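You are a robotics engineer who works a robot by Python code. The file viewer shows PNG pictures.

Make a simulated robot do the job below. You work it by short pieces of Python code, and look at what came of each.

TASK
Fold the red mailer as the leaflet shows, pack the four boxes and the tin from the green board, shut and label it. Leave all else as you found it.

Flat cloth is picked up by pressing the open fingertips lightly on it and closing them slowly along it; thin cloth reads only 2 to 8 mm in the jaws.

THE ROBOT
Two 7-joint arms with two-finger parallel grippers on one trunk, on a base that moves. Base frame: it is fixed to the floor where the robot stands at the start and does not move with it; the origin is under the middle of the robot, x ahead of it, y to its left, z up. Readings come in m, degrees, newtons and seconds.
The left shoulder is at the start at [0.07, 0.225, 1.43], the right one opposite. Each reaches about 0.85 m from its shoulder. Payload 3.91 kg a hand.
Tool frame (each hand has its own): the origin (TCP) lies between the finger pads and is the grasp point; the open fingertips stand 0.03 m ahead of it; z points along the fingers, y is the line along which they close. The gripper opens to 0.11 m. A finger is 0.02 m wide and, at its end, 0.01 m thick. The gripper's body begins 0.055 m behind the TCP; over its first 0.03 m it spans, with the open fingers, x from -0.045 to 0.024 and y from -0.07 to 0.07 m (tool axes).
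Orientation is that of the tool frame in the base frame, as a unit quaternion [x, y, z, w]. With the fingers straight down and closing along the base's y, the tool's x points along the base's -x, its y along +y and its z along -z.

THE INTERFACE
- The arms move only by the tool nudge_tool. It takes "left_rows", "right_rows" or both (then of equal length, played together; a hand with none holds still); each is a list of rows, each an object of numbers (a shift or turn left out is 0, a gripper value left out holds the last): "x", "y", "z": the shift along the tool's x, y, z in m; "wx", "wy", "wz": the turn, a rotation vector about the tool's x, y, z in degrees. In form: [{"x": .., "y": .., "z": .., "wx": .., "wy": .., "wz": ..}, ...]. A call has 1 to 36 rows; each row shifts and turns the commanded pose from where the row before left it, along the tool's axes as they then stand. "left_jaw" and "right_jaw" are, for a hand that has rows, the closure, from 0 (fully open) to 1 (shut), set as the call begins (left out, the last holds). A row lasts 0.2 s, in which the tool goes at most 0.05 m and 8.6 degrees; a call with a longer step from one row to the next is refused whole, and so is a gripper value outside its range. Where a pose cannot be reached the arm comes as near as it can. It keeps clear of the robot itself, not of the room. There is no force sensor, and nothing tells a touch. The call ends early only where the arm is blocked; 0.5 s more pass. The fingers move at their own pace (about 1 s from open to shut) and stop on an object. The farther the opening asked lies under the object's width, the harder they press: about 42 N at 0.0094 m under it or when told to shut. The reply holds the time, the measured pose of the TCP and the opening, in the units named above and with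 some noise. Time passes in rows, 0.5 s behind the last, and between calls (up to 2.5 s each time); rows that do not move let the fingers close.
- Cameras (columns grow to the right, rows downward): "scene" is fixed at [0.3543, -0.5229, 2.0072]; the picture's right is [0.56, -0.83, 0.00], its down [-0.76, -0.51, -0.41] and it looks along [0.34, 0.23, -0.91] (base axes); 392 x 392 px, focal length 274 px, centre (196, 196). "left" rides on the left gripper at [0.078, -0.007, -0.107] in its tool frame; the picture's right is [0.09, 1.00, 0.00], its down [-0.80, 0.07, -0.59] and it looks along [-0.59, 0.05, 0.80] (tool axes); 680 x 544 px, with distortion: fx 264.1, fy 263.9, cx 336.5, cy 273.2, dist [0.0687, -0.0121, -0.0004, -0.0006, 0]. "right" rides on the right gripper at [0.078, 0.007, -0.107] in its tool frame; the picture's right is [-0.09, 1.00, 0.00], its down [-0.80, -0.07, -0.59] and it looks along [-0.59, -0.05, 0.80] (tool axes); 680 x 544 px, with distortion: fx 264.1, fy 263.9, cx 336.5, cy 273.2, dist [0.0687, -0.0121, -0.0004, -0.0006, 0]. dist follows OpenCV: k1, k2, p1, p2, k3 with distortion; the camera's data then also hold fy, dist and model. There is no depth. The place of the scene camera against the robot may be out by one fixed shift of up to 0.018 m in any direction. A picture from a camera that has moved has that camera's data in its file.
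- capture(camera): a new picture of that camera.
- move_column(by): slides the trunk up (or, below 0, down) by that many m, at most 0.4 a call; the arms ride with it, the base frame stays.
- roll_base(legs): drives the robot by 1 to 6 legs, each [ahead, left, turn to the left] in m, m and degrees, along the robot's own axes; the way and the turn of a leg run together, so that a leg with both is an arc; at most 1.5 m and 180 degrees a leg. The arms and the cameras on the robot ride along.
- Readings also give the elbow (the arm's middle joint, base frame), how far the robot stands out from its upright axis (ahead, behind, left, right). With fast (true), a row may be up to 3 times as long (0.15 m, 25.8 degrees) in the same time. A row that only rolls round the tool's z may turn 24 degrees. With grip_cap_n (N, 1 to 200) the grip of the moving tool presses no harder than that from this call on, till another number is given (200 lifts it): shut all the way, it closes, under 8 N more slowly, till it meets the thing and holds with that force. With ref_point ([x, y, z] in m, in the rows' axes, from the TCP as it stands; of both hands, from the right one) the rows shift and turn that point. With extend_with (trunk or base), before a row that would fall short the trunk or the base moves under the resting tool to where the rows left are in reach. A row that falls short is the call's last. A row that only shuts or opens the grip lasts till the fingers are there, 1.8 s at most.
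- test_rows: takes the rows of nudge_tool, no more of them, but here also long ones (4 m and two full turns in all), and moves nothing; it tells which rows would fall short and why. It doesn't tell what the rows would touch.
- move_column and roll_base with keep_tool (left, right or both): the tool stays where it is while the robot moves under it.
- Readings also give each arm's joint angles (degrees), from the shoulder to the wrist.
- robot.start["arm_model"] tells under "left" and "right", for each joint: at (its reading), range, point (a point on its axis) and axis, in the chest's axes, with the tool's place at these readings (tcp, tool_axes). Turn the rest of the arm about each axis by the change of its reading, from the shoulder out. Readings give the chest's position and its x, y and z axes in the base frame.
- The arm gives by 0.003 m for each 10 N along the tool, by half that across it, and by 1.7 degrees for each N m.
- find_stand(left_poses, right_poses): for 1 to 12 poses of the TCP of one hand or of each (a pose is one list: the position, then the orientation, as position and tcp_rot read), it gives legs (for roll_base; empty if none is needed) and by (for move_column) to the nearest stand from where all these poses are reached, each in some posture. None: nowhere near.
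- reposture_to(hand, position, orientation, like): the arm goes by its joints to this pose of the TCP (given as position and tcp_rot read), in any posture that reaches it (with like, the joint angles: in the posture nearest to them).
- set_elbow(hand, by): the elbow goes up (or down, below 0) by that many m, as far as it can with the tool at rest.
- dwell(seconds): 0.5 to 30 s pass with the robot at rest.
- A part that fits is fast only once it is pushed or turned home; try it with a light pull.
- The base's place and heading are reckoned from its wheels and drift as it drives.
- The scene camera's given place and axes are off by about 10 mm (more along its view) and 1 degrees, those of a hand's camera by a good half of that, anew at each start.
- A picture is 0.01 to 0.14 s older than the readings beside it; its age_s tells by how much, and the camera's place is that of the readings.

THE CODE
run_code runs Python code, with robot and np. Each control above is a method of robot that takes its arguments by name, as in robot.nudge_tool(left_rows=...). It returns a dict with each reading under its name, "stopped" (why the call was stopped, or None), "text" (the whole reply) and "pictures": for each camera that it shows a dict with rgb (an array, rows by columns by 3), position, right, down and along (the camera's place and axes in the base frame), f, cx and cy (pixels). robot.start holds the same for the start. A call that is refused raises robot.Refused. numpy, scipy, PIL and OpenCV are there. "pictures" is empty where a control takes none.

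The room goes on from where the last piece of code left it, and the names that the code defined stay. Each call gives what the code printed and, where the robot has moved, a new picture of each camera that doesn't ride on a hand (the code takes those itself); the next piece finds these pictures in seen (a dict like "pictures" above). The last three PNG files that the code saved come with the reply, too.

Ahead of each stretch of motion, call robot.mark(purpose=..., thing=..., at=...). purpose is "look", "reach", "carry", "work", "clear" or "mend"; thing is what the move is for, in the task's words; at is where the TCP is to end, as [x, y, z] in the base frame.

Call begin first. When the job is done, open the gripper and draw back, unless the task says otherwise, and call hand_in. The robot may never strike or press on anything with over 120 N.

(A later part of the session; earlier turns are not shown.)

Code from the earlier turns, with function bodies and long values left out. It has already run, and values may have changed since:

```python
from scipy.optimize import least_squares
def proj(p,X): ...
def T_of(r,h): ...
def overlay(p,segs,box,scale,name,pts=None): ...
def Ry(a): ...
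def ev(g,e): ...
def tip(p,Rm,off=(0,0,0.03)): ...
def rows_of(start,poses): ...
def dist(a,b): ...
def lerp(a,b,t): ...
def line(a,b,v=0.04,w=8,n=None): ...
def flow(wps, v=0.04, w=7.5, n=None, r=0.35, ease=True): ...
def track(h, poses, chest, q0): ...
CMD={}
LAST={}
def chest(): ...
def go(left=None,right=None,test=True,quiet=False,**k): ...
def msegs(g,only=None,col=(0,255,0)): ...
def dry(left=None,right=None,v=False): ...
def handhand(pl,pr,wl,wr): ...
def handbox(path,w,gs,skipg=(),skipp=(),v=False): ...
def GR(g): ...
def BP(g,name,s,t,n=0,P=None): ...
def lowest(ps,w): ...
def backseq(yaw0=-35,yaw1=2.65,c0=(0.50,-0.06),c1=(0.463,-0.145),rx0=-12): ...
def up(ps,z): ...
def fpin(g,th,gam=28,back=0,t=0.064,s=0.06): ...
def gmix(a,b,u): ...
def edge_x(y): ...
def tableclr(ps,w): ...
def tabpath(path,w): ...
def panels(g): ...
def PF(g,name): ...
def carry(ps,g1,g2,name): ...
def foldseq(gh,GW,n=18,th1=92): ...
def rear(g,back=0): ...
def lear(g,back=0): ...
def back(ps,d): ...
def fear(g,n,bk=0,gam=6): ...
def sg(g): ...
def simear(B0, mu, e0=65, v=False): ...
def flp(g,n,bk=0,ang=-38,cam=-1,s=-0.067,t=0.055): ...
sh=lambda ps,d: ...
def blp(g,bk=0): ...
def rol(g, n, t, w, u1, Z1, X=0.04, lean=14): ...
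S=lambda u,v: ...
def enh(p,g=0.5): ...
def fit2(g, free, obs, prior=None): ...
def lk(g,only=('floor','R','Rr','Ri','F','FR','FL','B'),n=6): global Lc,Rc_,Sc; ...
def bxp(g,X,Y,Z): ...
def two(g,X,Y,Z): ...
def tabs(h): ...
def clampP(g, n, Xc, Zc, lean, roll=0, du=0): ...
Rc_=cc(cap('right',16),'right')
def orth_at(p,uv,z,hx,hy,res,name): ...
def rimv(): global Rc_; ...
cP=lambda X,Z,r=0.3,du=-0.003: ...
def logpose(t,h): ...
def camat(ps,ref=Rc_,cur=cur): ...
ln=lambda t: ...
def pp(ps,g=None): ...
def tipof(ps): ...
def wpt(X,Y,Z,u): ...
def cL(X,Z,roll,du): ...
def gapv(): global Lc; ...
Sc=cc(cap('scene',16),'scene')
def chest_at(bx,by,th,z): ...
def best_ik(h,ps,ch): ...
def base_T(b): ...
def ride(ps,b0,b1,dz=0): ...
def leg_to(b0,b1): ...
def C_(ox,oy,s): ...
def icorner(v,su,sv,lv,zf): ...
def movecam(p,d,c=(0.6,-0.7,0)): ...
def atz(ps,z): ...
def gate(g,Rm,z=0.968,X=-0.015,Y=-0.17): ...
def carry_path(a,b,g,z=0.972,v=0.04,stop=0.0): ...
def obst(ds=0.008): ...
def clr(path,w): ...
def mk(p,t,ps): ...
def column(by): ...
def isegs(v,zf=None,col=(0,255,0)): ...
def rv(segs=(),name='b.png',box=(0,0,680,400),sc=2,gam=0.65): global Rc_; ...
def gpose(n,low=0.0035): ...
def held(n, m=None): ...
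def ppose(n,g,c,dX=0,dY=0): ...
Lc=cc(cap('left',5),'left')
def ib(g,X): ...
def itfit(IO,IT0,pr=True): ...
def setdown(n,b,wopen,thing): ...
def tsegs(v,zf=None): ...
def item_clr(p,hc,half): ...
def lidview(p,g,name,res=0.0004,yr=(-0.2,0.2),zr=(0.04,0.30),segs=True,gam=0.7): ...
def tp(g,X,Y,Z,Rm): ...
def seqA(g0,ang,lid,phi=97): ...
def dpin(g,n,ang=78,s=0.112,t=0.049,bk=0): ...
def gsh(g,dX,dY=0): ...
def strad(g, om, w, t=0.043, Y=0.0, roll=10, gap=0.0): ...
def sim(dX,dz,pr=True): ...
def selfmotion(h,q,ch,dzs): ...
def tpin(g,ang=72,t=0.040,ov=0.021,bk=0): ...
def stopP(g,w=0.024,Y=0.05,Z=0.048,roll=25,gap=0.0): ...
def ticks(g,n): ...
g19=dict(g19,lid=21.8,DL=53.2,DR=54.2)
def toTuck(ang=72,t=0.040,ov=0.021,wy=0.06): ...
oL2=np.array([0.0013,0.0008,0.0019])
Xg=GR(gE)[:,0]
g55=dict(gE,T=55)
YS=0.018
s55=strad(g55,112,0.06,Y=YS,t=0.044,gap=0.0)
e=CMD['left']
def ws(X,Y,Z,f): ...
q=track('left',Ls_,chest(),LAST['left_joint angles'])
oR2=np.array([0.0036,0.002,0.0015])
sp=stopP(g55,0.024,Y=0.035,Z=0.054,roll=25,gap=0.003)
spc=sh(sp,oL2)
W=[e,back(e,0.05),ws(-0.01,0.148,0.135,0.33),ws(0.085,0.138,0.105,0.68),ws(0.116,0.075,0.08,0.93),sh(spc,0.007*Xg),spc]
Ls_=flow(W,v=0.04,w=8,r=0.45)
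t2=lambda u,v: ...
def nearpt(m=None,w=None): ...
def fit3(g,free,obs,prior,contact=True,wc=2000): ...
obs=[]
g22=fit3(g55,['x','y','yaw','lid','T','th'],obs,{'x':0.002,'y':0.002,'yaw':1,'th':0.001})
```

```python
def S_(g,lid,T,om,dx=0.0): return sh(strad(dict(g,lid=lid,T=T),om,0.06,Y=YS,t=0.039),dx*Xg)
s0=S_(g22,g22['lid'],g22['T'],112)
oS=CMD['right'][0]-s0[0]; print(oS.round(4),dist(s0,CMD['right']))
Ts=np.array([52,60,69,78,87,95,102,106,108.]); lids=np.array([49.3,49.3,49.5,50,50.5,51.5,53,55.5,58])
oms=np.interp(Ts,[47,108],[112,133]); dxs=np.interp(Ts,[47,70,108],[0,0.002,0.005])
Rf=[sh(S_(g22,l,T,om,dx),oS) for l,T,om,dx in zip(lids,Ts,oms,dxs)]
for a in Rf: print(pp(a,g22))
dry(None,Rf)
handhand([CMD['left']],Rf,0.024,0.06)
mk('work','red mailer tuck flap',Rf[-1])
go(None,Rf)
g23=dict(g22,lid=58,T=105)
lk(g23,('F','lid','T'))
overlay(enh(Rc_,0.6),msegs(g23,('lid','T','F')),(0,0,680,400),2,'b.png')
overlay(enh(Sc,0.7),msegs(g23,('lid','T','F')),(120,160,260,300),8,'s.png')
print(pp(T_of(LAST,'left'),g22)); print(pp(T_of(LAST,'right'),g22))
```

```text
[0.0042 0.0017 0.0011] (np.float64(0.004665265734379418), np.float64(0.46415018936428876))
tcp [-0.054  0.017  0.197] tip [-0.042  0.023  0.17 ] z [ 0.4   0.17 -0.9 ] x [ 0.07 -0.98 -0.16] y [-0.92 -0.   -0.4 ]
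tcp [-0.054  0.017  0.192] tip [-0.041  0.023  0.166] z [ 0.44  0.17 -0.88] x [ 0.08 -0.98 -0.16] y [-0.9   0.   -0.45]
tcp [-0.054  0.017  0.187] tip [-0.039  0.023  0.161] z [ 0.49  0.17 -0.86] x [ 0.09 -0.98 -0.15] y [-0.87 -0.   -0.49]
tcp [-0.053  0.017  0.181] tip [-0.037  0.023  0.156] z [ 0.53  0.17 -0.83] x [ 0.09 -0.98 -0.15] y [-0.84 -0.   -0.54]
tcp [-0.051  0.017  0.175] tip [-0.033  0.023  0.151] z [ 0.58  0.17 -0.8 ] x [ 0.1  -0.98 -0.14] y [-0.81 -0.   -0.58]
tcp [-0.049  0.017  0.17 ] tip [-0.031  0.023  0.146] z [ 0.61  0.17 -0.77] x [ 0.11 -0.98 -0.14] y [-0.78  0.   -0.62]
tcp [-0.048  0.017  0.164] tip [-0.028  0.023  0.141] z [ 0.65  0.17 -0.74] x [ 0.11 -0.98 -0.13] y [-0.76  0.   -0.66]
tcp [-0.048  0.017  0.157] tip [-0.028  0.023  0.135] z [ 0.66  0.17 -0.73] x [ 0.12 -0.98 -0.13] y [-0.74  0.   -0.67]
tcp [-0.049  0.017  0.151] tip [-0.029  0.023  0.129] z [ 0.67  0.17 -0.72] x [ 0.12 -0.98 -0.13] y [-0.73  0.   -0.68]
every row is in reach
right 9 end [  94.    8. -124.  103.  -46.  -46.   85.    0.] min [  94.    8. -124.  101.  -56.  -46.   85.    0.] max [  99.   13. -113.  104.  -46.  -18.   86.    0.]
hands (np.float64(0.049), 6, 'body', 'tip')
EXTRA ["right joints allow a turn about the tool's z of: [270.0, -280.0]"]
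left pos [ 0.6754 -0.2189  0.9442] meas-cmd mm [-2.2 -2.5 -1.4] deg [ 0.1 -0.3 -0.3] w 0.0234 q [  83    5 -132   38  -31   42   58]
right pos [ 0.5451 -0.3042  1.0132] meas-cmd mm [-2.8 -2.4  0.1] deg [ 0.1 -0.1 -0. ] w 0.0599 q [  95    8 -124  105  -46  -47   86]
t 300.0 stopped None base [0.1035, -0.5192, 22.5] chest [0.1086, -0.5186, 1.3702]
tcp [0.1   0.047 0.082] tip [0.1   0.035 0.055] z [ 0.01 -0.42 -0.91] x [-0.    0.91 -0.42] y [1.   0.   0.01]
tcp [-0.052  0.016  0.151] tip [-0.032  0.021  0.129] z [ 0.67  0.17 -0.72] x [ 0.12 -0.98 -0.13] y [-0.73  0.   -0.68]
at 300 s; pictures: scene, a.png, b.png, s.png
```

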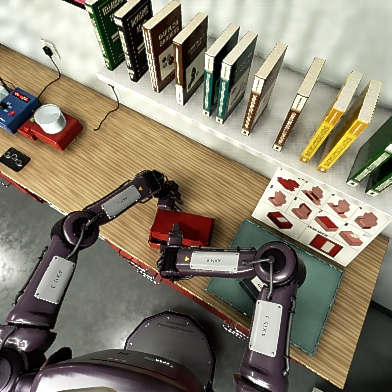

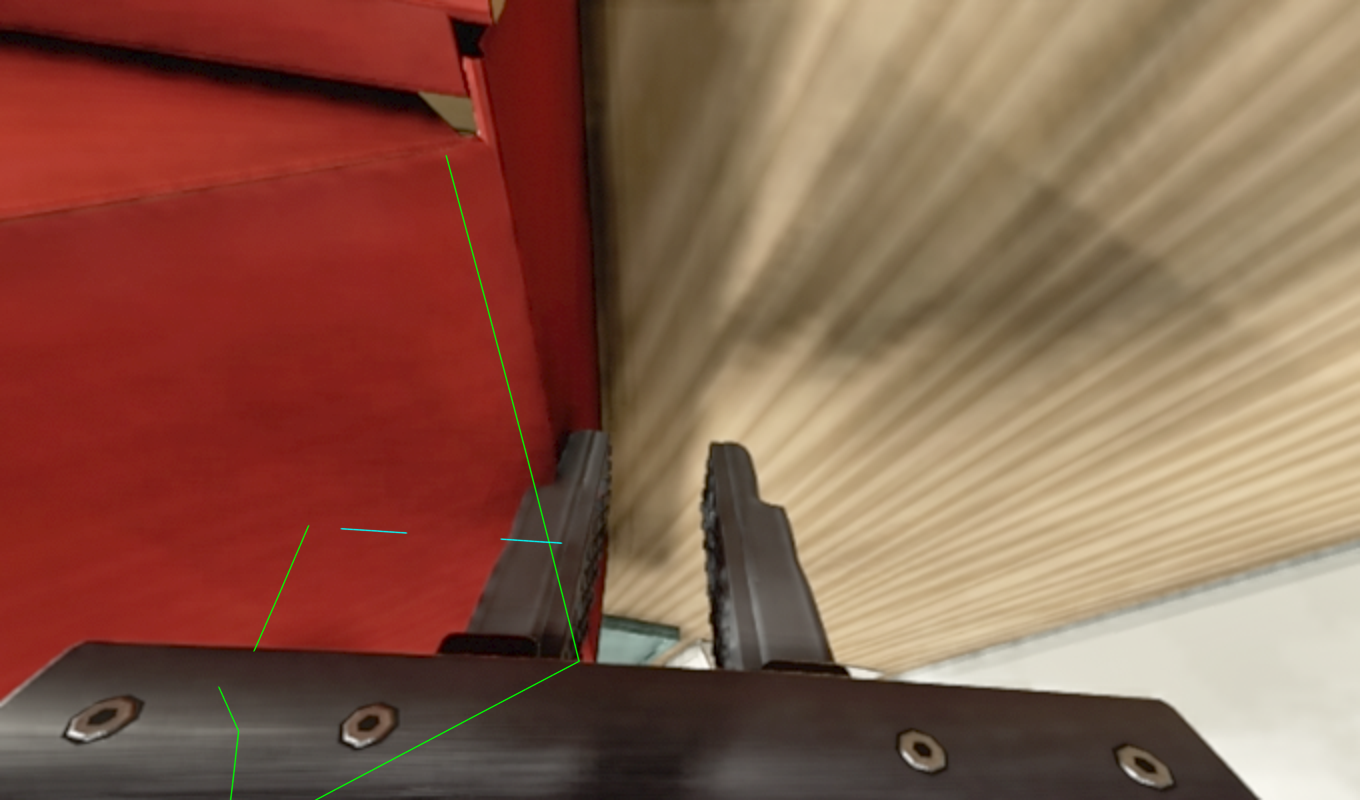

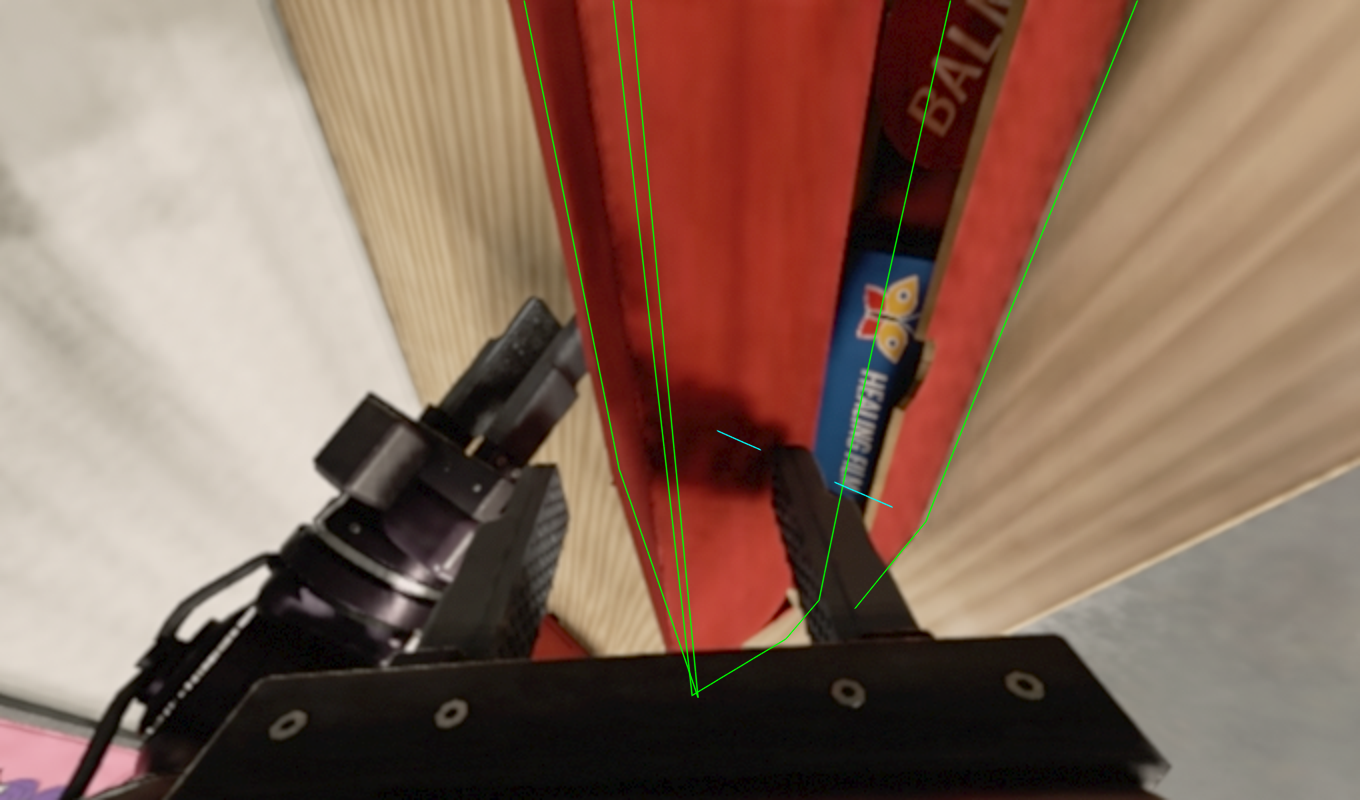

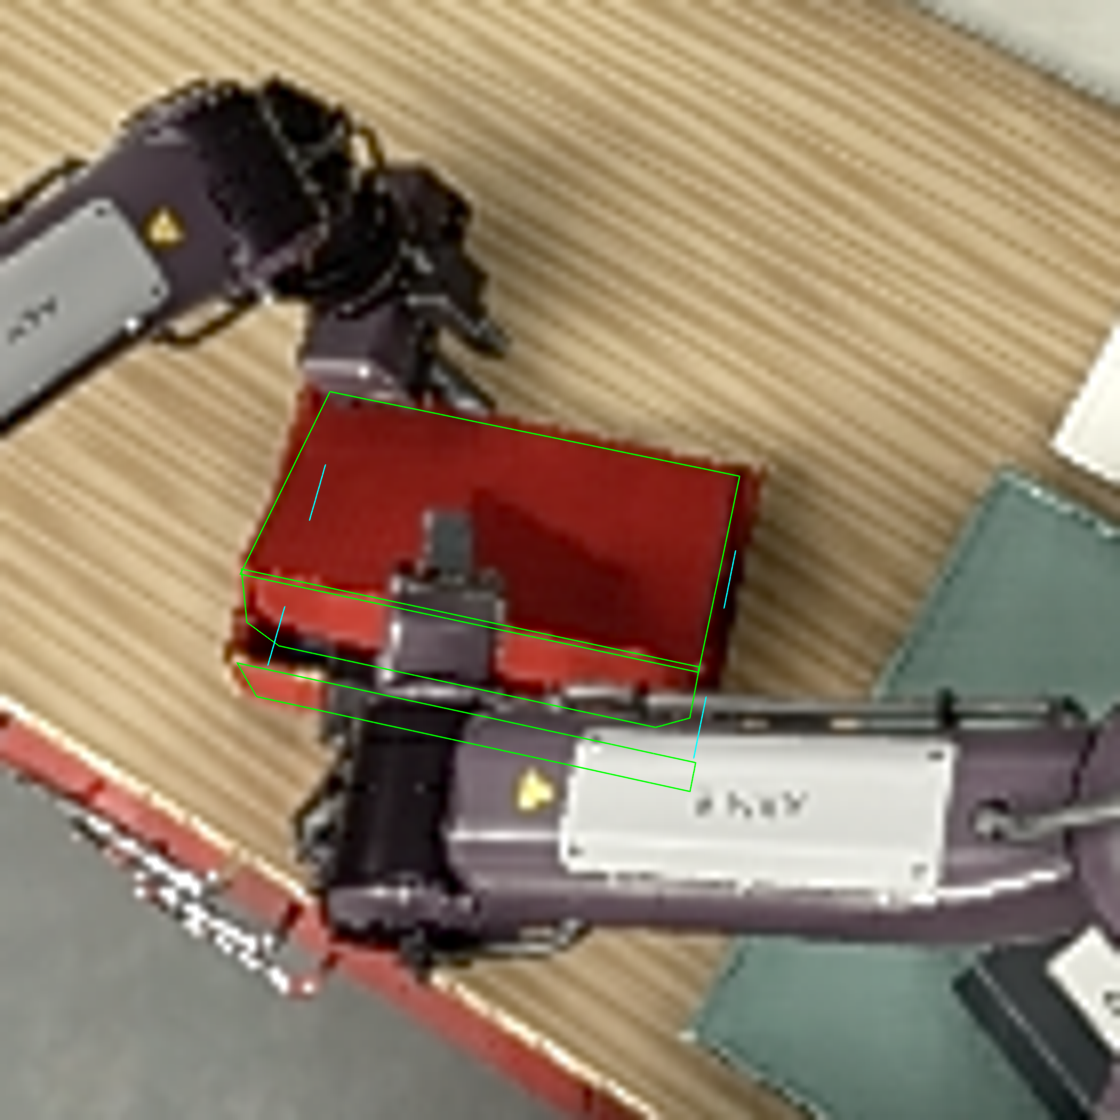

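```python
overlay(enh(Rc_,0.6),[],(240,0,580,340),3.5,'b.png')
obs=[]
for u,v in ((512,0),(570,280),(612,480)): obs.append((Rc_,'lid',None,0,-0.0027,*t2(u,v)))
for u,v in ((578,0),(620,280),(655,540)): obs.append((Rc_,'T',None,0,-0.0027,*t2(u,v)))
for u,v in ((884,0),(848,240),(815,440)): obs.append((Rc_,'T',None,'th',-0.0027,*t2(u,v)))
for u,v in ((1015,0),(945,230),(868,500)): obs.append((Rc_,'F',None,'Hf',0,*t2(u,v)))
for u,v in ((1133,0),(1020,270),(920,520)): obs.append((Rc_,'F',None,0,-0.0027,*t2(u,v)))
g24=fit3(g23,['x','y','yaw','lid','T','th','Hf'],obs,{'x':0.003,'y':0.003,'yaw':1,'th':0.001,'Hf':0.001})
overlay(enh(Rc_,0.6),msegs(g24,('lid','T','F')),(240,0,580,340),3.5,'a.png')
for l in (g24['lid'],60,63,66,69,72):
    g=dict(g24,lid=l); print(round(l,1),'tip outer',ib(g,BP(g,'T',0,g['th'],-0.0027))[0],'contact',ib(g,BP(g,'T',0,0.039,-0.0027))[0])
```

```text
{'x': 0.6037, 'y': -0.2984, 'yaw': 21.4501, 'lid': 56.8272, 'T': 111.2259, 'th': 0.0573, 'Hf': 0.0692} res [-2.6 -1.  -0.4 -0.3 -0.7  0.7  1.6 -0.3  0.1  0.5  1.5  1.3 -0.8  0.4  0.5  1.3  0.5 -0.3 -2.7  2.2 -2.4] shift [ 0.0032 -0.      0.    ] finger [array([ 0.0304,  0.0387, -0.0056]), array([ 0.0121,  0.0406, -0.0029])]
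56.8 tip outer [-0.0605 -0.      0.0911] contact [-0.0567  0.      0.109 ]
60 tip outer [-0.0616  0.      0.0836] contact [-0.0588 -0.      0.1017]
63 tip outer [-0.0623 -0.      0.0765] contact [-0.0605  0.      0.0947]
66 tip outer [-0.0626 -0.      0.0693] contact [-0.0617 -0.      0.0876]
69 tip outer [-0.0625  0.      0.0621] contact [-0.0626  0.      0.0804]
72 tip outer [-0.0621 -0.      0.055 ] contact [-0.0631  0.      0.0733]
at 300 s; pictures: b.png, a.png
```

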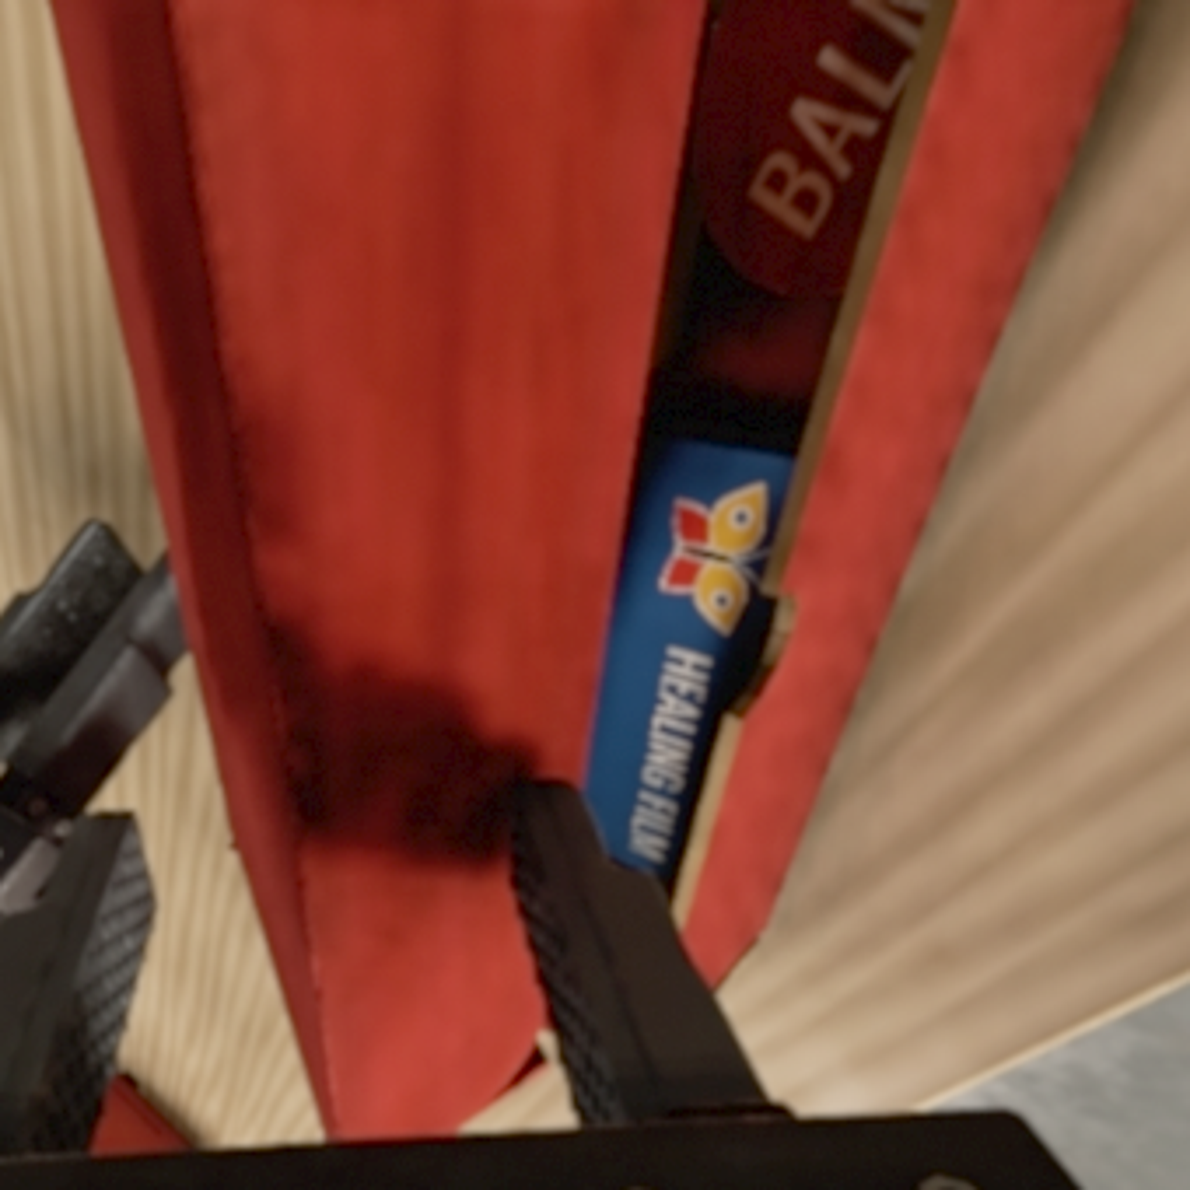

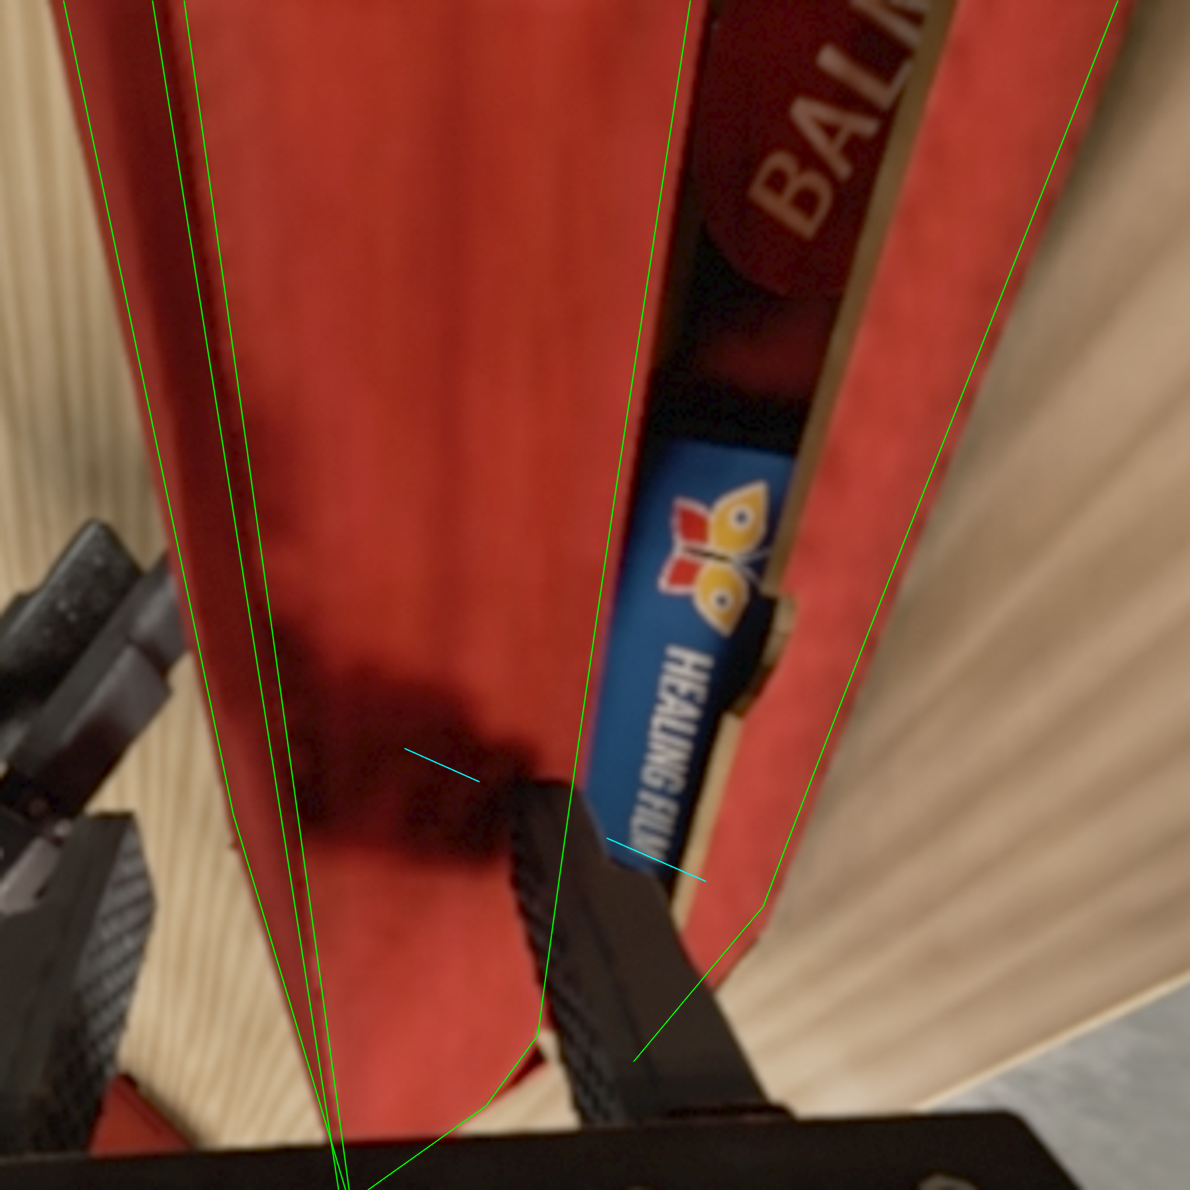

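```python
def S2(g,lid,T,om): return strad(dict(g,lid=lid,T=T),om,0.06,Y=YS,t=0.0395)
gq=dict(g24,yaw=g22['yaw'])
s0=S2(gq,gq['lid'],gq['T'],133); oS=CMD['right'][0]-s0[0]; print(oS.round(4),dist(s0,CMD['right']))
seq=[(60,110.5,132),(64,109,130),(68,107,127),(70.5,105.5,124)]
Rl=[sh(S2(gq,*s),oS) for s in seq]
gs_=[dict(gq,lid=s[0],T=s[1]) for s in seq]
handbox([sh(a,-oS) for a in Rl],0.06,gs_,skipp=('T',),v=True)
for g in gs_: print(ib(g,BP(g,'T',0,0.059,-0.0027))[0])
dry(None,Rl); handhand([CMD['left']],Rl,0.024,0.06)
mk('work','red mailer lid',Rl[-1])
go(None,Rl)
g25=gs_[-1]
lk(g25,('F','lid','T'))
overlay(enh(Rc_,0.6),[],(240,0,580,340),3.5,'b.png')
overlay(enh(Rc_,0.6),msegs(g25,('lid','T','F')),(240,0,580,340),3.5,'a.png')
overlay(enh(Sc,0.7),[],(120,160,260,300),8,'s.png')
print(pp(T_of(LAST,'left'),gq)); print(pp(T_of(LAST,'right'),gq))
```

```text
[ 0.0023  0.001  -0.0006] (np.float64(0.002551432046061307), np.float64(0.0))
   (0.021, 0, 'tip', 'lid', 0.114, 'fin')
   (0.018, 1, 'tip', 'F', 0.105, 'fin')
   (0.009, 2, 'tip', 'F', 0.097, 'fin')
   (0.003, 3, 'tip', 'F', 0.093, 'fin')
box (0.003, 3, 'tip', 'F') table (0.093, 3, 'fin')
[-0.0626  0.      0.0821]
[-0.0649 -0.      0.0727]
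[-0.0669  0.      0.0631]
[-0.0682 -0.      0.0571]
every row is in reach
right 4 end [  92.    8. -124.   98.  -43.  -36.   82.    0.] min [  92.    7. -125.   98.  -45.  -45.   82.    0.] max [  94.    8. -124.  102.  -43.  -36.   85.    0.]
hands (np.float64(0.052), 0, 'body', 'tip')
EXTRA ["right joints allow a turn about the tool's z of: [270.0, -270.0]"]
left pos [ 0.6755 -0.2188  0.9442] meas-cmd mm [-2.1 -2.4 -1.4] deg [ 0.1 -0.3 -0.3] w 0.0234 q [  83    5 -132   38  -31   42   58]
right pos [ 0.5407 -0.3065  0.9808] meas-cmd mm [-4.1 -3.5  0.4] deg [ 0.4 -0.4  0.1] w 0.0604 q [  92    9 -124  100  -44  -38   82]
t 301.1 stopped None base [0.1035, -0.5192, 22.5] chest [0.1089, -0.5184, 1.3703]
tcp [0.096 0.047 0.082] tip [0.096 0.035 0.055] z [ 0.01 -0.42 -0.91] x [-0.    0.91 -0.42] y [1.   0.   0.01]
tcp [-0.062  0.016  0.118] tip [-0.045  0.021  0.094] z [ 0.56  0.18 -0.81] x [ 0.1  -0.98 -0.15] y [-0.82  0.   -0.57]
at 301 s; pictures: scene, b.png, a.png, s.png
```

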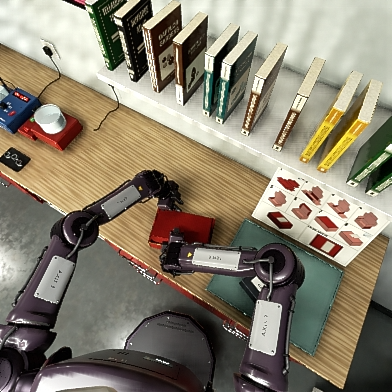

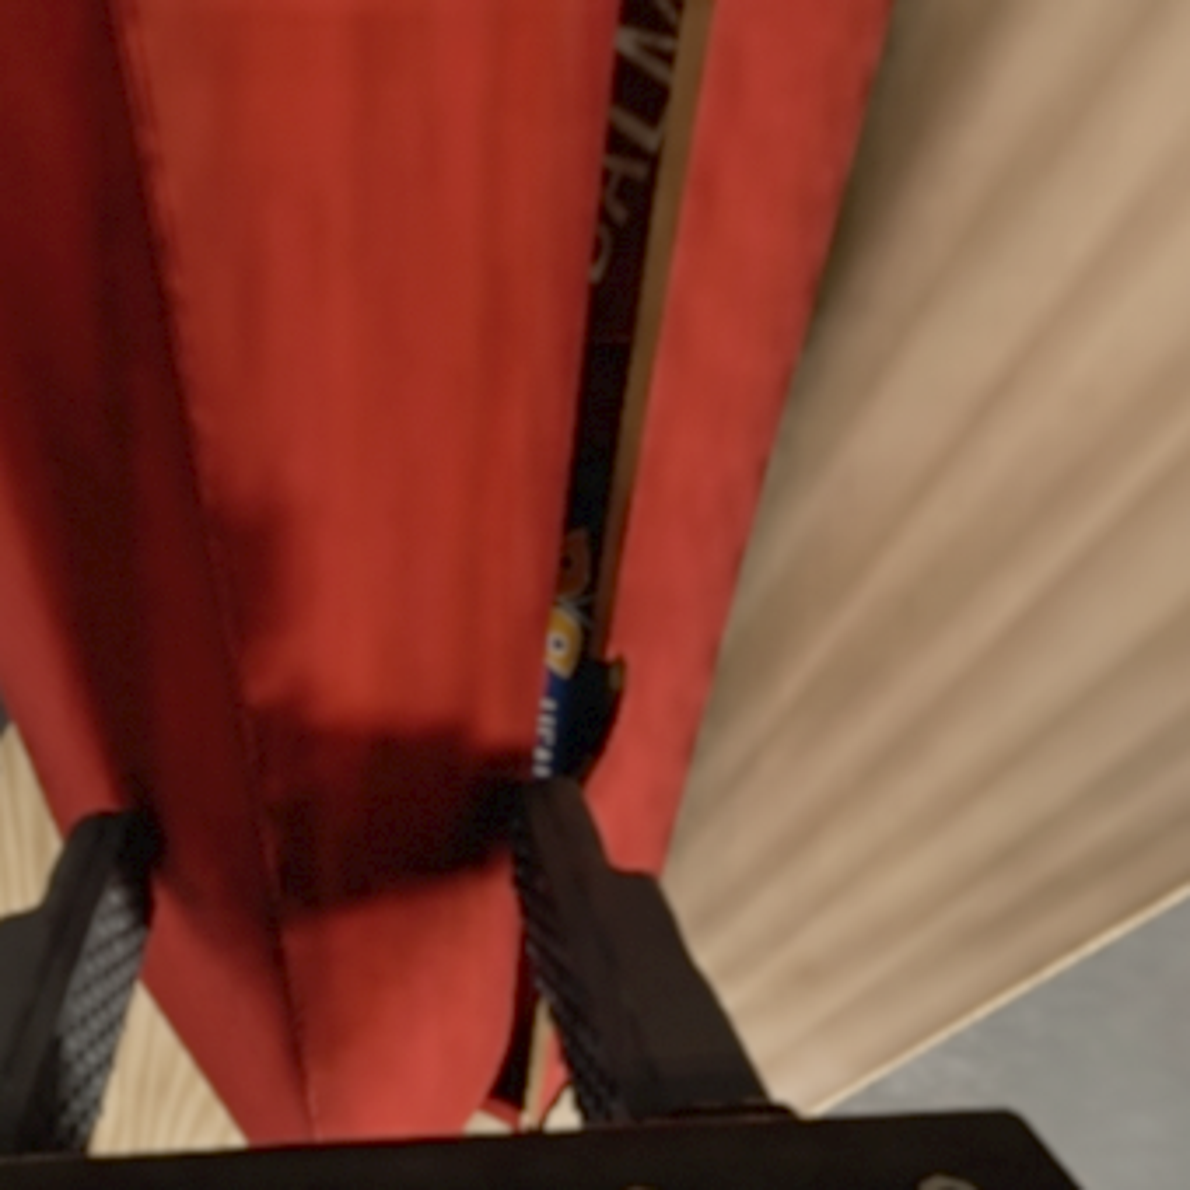

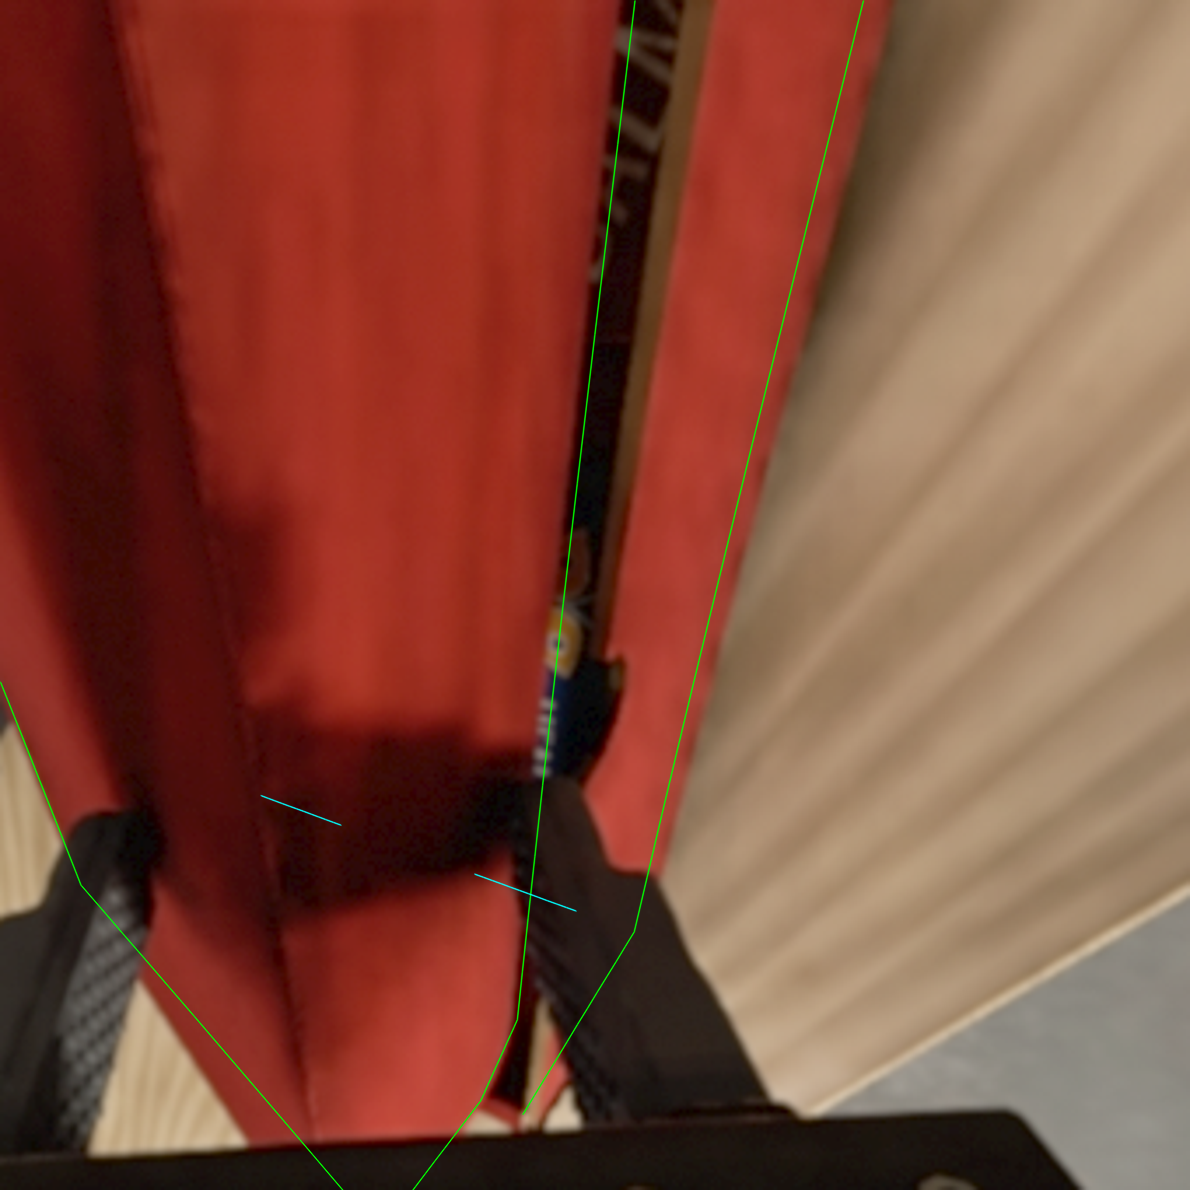

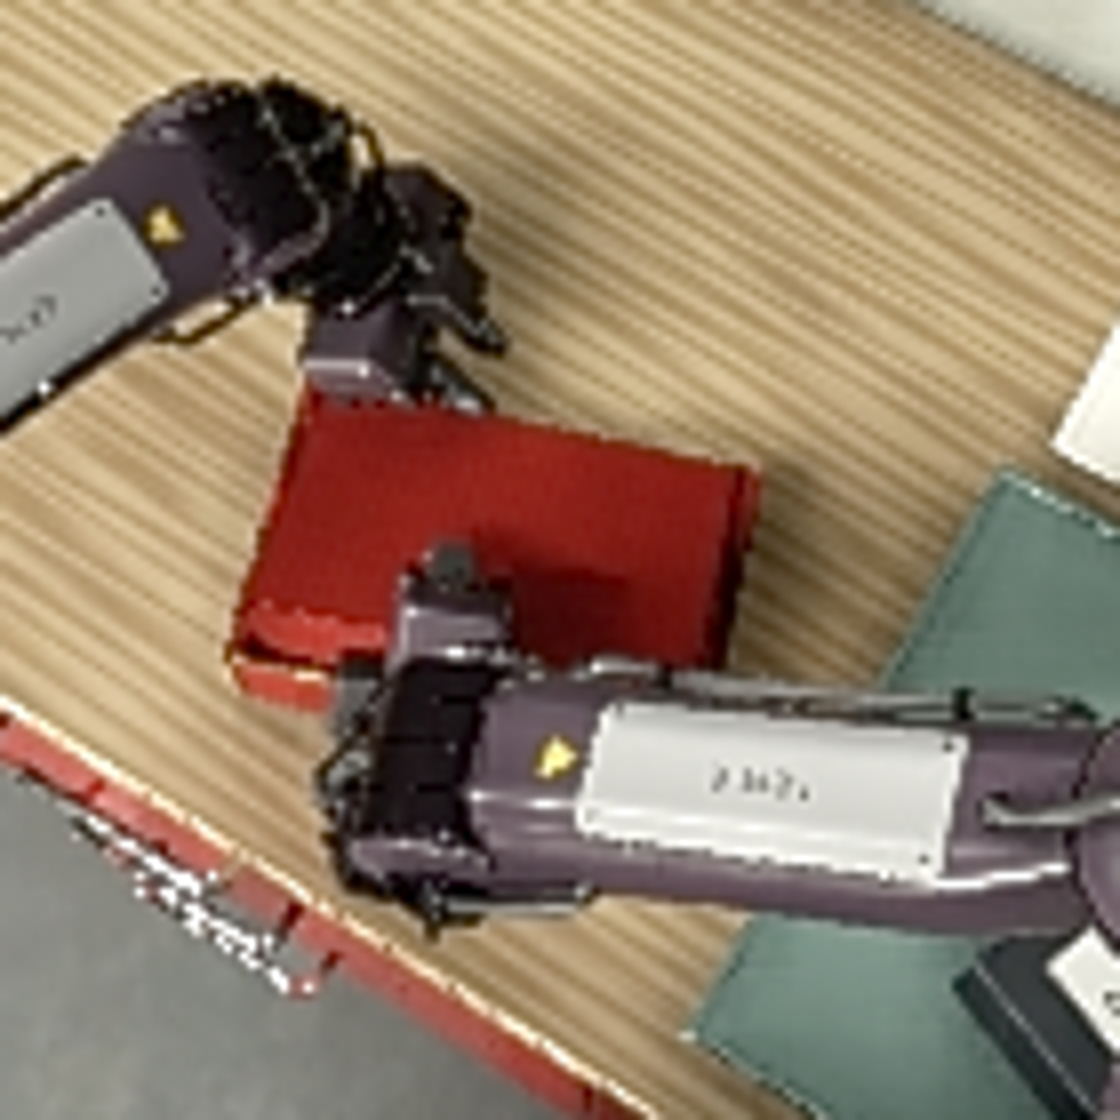

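```python
cr=C_(240,0,3.5); obs=[]
for u,v in ((0,690),(25,750)): obs.append((Rc_,'lid',None,0,-0.0027,*cr(u,v)))
for u,v in ((118,0),(205,490),(285,950),(315,1130)): obs.append((Rc_,'T',None,0,-0.0027,*cr(u,v)))
for u,v in ((620,0),(580,370),(533,770)): obs.append((Rc_,'T',None,'th',-0.0027,*cr(u,v)))
for u,v in ((686,0),(635,350),(592,650),(523,1100)): obs.append((Rc_,'F',None,'Hf',0,*cr(u,v)))
for u,v in ((895,0),(775,440),(665,870)): obs.append((Rc_,'F',None,0,-0.0027,*cr(u,v)))
for pri in ({'x':0.003,'y':0.003,'yaw':1,'th':0.001,'Hf':0.001},{'x':0.003,'y':0.003,'yaw':1,'th':0.0002,'Hf':0.0003}):
    g26=fit3(dict(g25,th=0.059,Hf=0.068),['x','y','yaw','lid','T','th','Hf'],obs,pri)
    print('tip',ib(g26,BP(g26,'T',0,g26['th'],-0.0027))[0],'near',ib(g26,nearpt()))
    m=T_of(LAST,'right'); near=m[1][:,1]*np.sign(-m[1][:,1]@Xg); o,M=PF(g26,'lid')
    print('far tip in lid frame',[((c-0.06*near-o)@M).round(4) for c in nearpt()])
overlay(enh(Rc_,0.6),msegs(g26,('lid','T','F')),(200,0,540,340),3.5,'a.png')
overlay(enh(Lc,0.6),msegs(g26,('lid','B')),(0,0,680,400),2,'b.png')
```

```text
{'x': 0.6026, 'y': -0.2988, 'yaw': 21.7489, 'lid': 65.945, 'T': 105.5636, 'th': 0.0563, 'Hf': 0.0693} res [-1.6 -1.7 -0.7 -0.3  0.2  0.6  0.8  0.2  1.2  0.6  0.1 -0.2  1.7 -0.1  0.4 -0.2 -0.4 -0.1  0.  -2.7  1.3 -2.5] shift [ 0.002 -0.     0.   ] finger [array([ 0.0303,  0.0495, -0.0052]), array([ 0.012 ,  0.0519, -0.0029])]
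tip [-0.0681 -0.      0.0711] near [[-0.0695  0.0303  0.0782]
 [-0.0677  0.012   0.0755]]
far tip in lid frame [array([ 0.0302,  0.1044, -0.004 ]), array([ 0.0119,  0.1016, -0.0023])]
{'x': 0.6028, 'y': -0.2987, 'yaw': 21.8676, 'lid': 65.9954, 'T': 106.6067, 'th': 0.0588, 'Hf': 0.0682} res [-1.6 -1.7 -1.  -0.4  0.3  0.8  1.3  0.8  1.8  0.9  0.5  0.2  2.3 -0.7  0.1 -0.2 -0.3 -0.1  0.1 -0.9  0.8 -4.6] shift [ 0.0021 -0.      0.    ] finger [array([ 0.0304,  0.0493, -0.0062]), array([ 0.0121,  0.0517, -0.004 ])]
tip [-0.0674 -0.      0.0683] near [[-0.0696  0.0304  0.0782]
 [-0.0678  0.0121  0.0755]]
far tip in lid frame [array([ 0.0303,  0.1045, -0.0041]), array([ 0.012 ,  0.1017, -0.0023])]
at 301 s; pictures: a.png, b.png
```

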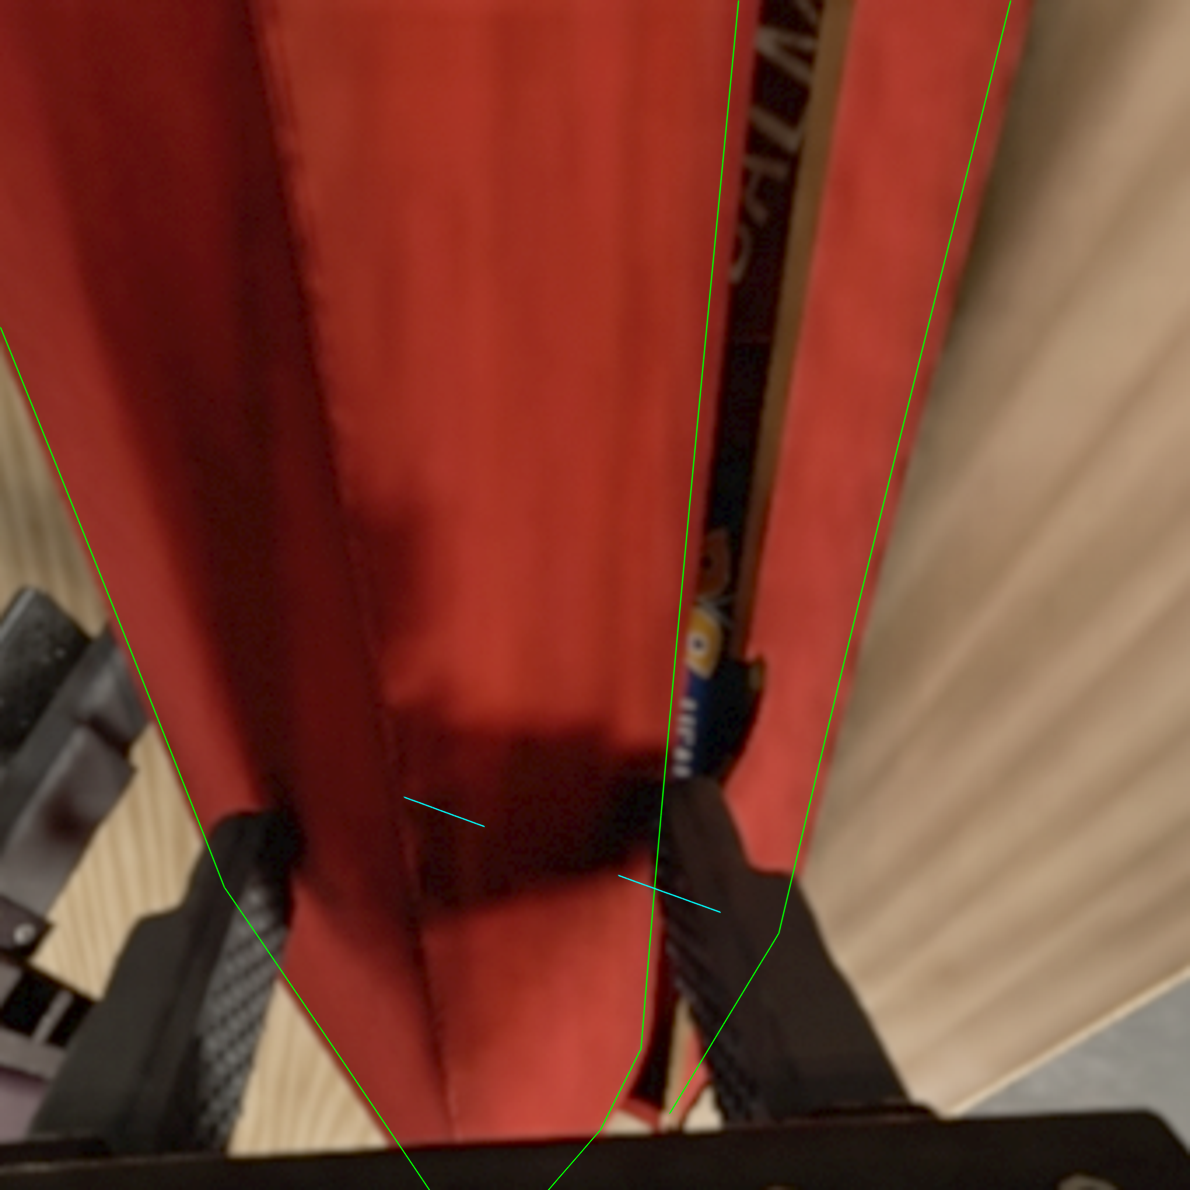

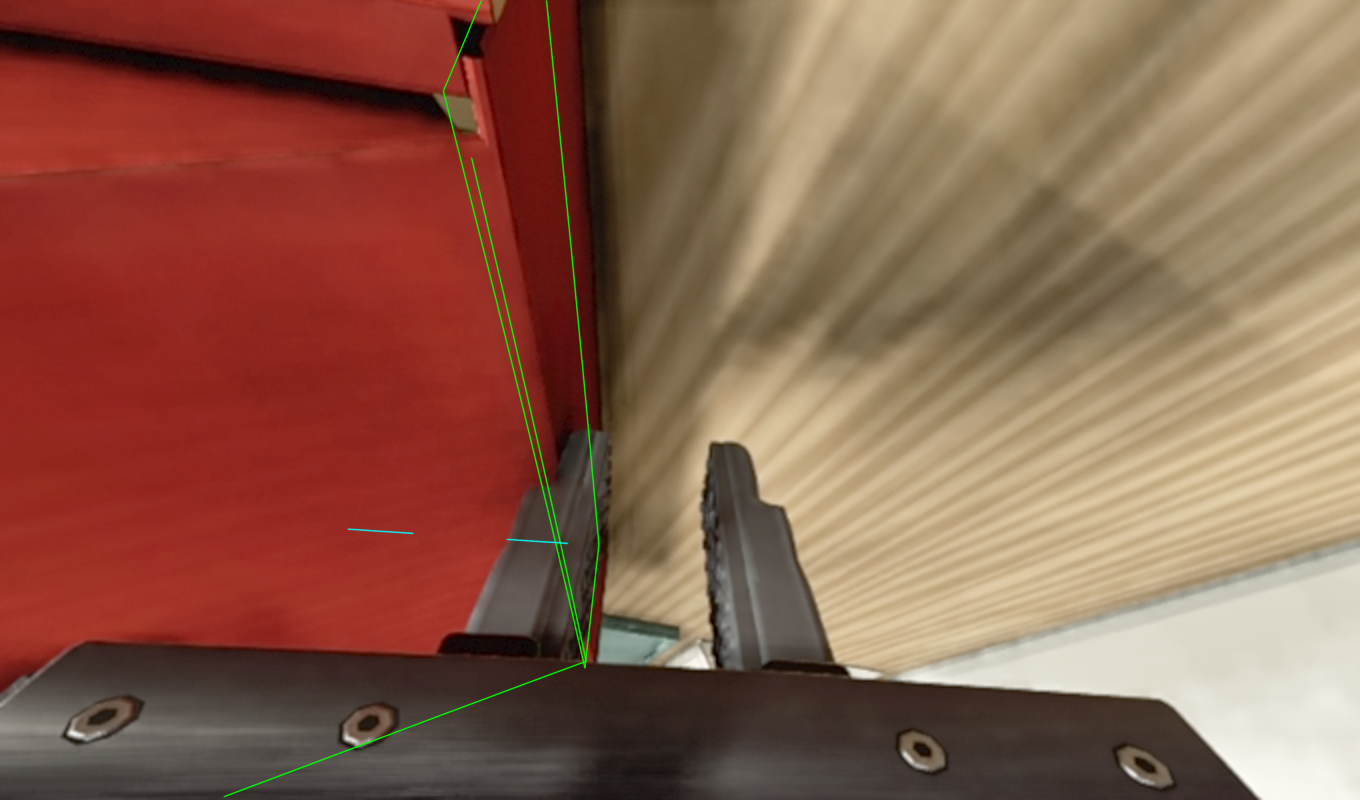

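```python
gq=dict(g26,th=0.058)
def NP(X,Z,om,w=0.06,Y=0.012,roll=10):
    o=np.radians(om); z=-np.array([np.cos(o),0,np.sin(o)]); x=np.array([0,-1.,0]); y=np.cross(z,x)
    M=GR(g22)@np.c_[x,y,z]@Ry(-roll); near=M[:,1]*np.sign(-M[:,1]@Xg)
    return (bxp(gq,X,Y,Z)-near*w/2-0.03*M[:,2]-0.0093*M[:,0],M)
def lid_of(ps,w=0.06):
    near=ps[1][:,1]*np.sign(-ps[1][:,1]@Xg); best=0
    for th_ in (0,0.009):
        c=ib(gq,ps[0]-near*(w/2+th_)+0.03*ps[1][:,2]+0.0093*ps[1][:,0])[0]
        dx,dz=gq['b']-c[0],c[2]-gq['Hb']; r=np.hypot(dx,dz); l=np.degrees(np.arctan2(dx,dz)+np.arcsin(0.0027/r))
        if l>best: best,rr=l,r
    return round(best,1),round(rr,4)
s0=NP(-0.0678,0.0755,124); oS=CMD['right'][0]-s0[0]; print(oS.round(4),dist(s0,CMD['right']),lid_of(s0))
seq=[(-0.0678,0.0755,118),(-0.068,0.075,112),(-0.0688,0.0745,107)]
for s in seq:
    l=lid_of(NP(*s)); print(s,l,ib(gq,BP(dict(gq,lid=l[0],T=104),'T',0,0.058,-0.0027))[0])
Rl=[sh(NP(*s),oS) for s in seq]
dry(None,Rl); handhand([CMD['left']],Rl,0.024,0.06)
```

```text
[ 0.004   0.0034 -0.0002] (np.float64(0.0052613681013570605), np.float64(1.7779841184769035e-15)) (np.float64(68.0), np.float64(0.1008))
(-0.0678, 0.0755, 118) (np.float64(70.2), np.float64(0.0957)) [-0.0697 -0.      0.059 ]
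(-0.068, 0.075, 112) (np.float64(73.4), np.float64(0.0913)) [-0.069  0.     0.051]
(-0.0688, 0.0745, 107) (np.float64(76.6), np.float64(0.0888)) [-0.0678  0.      0.043 ]
every row is in reach
right 3 end [  91.    9. -119.   88.  -48.  -13.   77.    0.] min [  91.    9. -122.   88.  -48.  -28.   77.    0.] max [  92.    9. -119.   95.  -45.  -13.   80.    0.]
hands (np.float64(0.054), 2, 'body', 'fin')
at 301 s; pictures: scene
```

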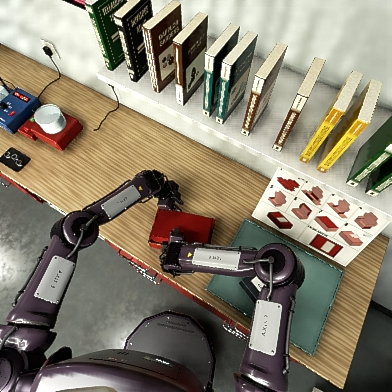

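```python
from scipy.optimize import brentq
def lid_of(ps,w=0.06):
    near=ps[1][:,1]*np.sign(-ps[1][:,1]@Xg)
    C=[ps[0]-near*(w/2+th_)+0.03*ps[1][:,2]+sx*0.0093*ps[1][:,0] for th_ in (0,0.007) for sx in (-1,1)]
    def f(l):
        o,M=PF(dict(gq,lid=l),'lid'); return max(((c-o)@M)[2] for c in C)+0.0023
    l=brentq(f,40,120); o,M=PF(dict(gq,lid=l),'lid')
    return round(l,1),round(float(((C[1]-o)@M)[1]),4)
print(PF(dict(gq,lid=90),'lid')[0]-bxp(gq,0,0,0),ib(gq,BP(dict(gq,lid=90),'lid',0,0.1,-0.0027)),lid_of(s0),lid_of(T_of(LAST,'right')))
seq=[(-0.0678,0.0755,118),(-0.068,0.075,112),(-0.0688,0.0745,107),(-0.075,0.0755,104),(-0.082,0.074,102),(-0.087,0.068,101),(-0.088,0.062,100),(-0.088,0.057,100)]
for s in seq:
    l=lid_of(NP(*s)); print(s,l,ib(gq,BP(dict(gq,lid=l[0],T=104),'T',0,0.058,-0.0027))[0])
Rl=[sh(NP(*s),oS) for s in seq]
dry(None,Rl,v=True)
```

```text
[0.069  0.0277 0.0658] [[-0.0257  0.      0.0685]] (66.1, 0.1014) (65.9, 0.1016)
(-0.0678, 0.0755, 118) (68.3, 0.0963) [-0.0698 -0.      0.0638]
(-0.068, 0.075, 112) (71.3, 0.0918) [-0.0695  0.      0.0562]
(-0.0688, 0.0745, 107) (74.4, 0.0892) [-0.0687  0.      0.0485]
(-0.075, 0.0755, 104) (76.5, 0.0939) [-0.0679 -0.      0.0433]
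(-0.082, 0.074, 102) (79.3, 0.0995) [-0.0665  0.      0.0363]
(-0.087, 0.068, 101) (83.7, 0.1031) [-0.0637 -0.      0.0256]
(-0.088, 0.062, 100) (87.6, 0.1033) [-0.0606 -0.      0.0163]
(-0.088, 0.057, 100) (90.4, 0.1032) [-0.0579  0.      0.0098]
every row is in reach
right 8 end [  88.    8. -119.   84.  -49.   -6.   76.    0.] min [  88.    8. -122.   84.  -50.  -28.   76.    0.] max [  92.    9. -118.   95.  -45.   -6.   80.    0.]
[[  92.    9. -122.   95.  -45.  -28.   80.    0.]
 [  91.    9. -120.   91.  -46.  -20.   78.    0.]
 [  91.    9. -119.   88.  -48.  -13.   77.    0.]
 [  91.    9. -119.   87.  -49.   -9.   77.    0.]
 [  90.    9. -118.   87.  -50.   -8.   77.    0.]
 [  90.    9. -118.   86.  -50.   -7.   77.    0.]
 [  89.    8. -119.   85.  -49.   -6.   76.    0.]
 [  88.    8. -119.   84.  -49.   -6.   76.    0.]]
at 301 s; pictures: scene
```

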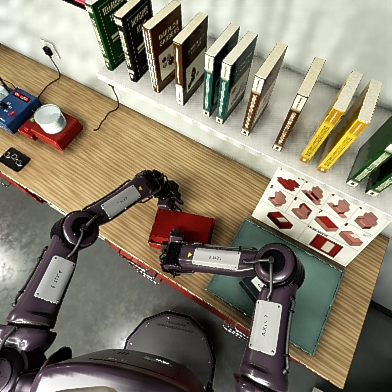

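```python
mk('work','red mailer lid',Rl[2])
go(None,Rl[:3])
print(lid_of(T_of(LAST,'right')),ib(gq,nearpt()))
g27=dict(gq,lid=lid_of(T_of(LAST,'right'))[0],T=103)
lk(g27,('F','lid','T'))
overlay(enh(Rc_,0.6),[],(200,0,540,340),3.5,'b.png')
overlay(enh(Sc,0.7),[],(120,160,260,300),8,'s.png')
```

```text
EXTRA ["right joints allow a turn about the tool's z of: [250.0, -270.0]"]
left pos [ 0.6758 -0.2188  0.9444] meas-cmd mm [-1.8 -2.4 -1.2] deg [ 0.1 -0.4 -0.2] w 0.0233 q [  82    5 -130   36  -33   42   55]
right pos [ 0.5507 -0.3025  0.9755] meas-cmd mm [-4.5 -3.6  0.1] deg [ 0.2 -0.5 -0.2] w 0.0604 q [  91   10 -119   90  -48  -15   78]
t 302.0 stopped None base [0.1034, -0.5192, 22.5] chest [0.1076, -0.5191, 1.3739]
(74.3, 0.0896) [[-0.07    0.0304  0.0773]
 [-0.0692  0.0121  0.0742]]
at 302 s; pictures: scene, a.png, b.png, s.png
```

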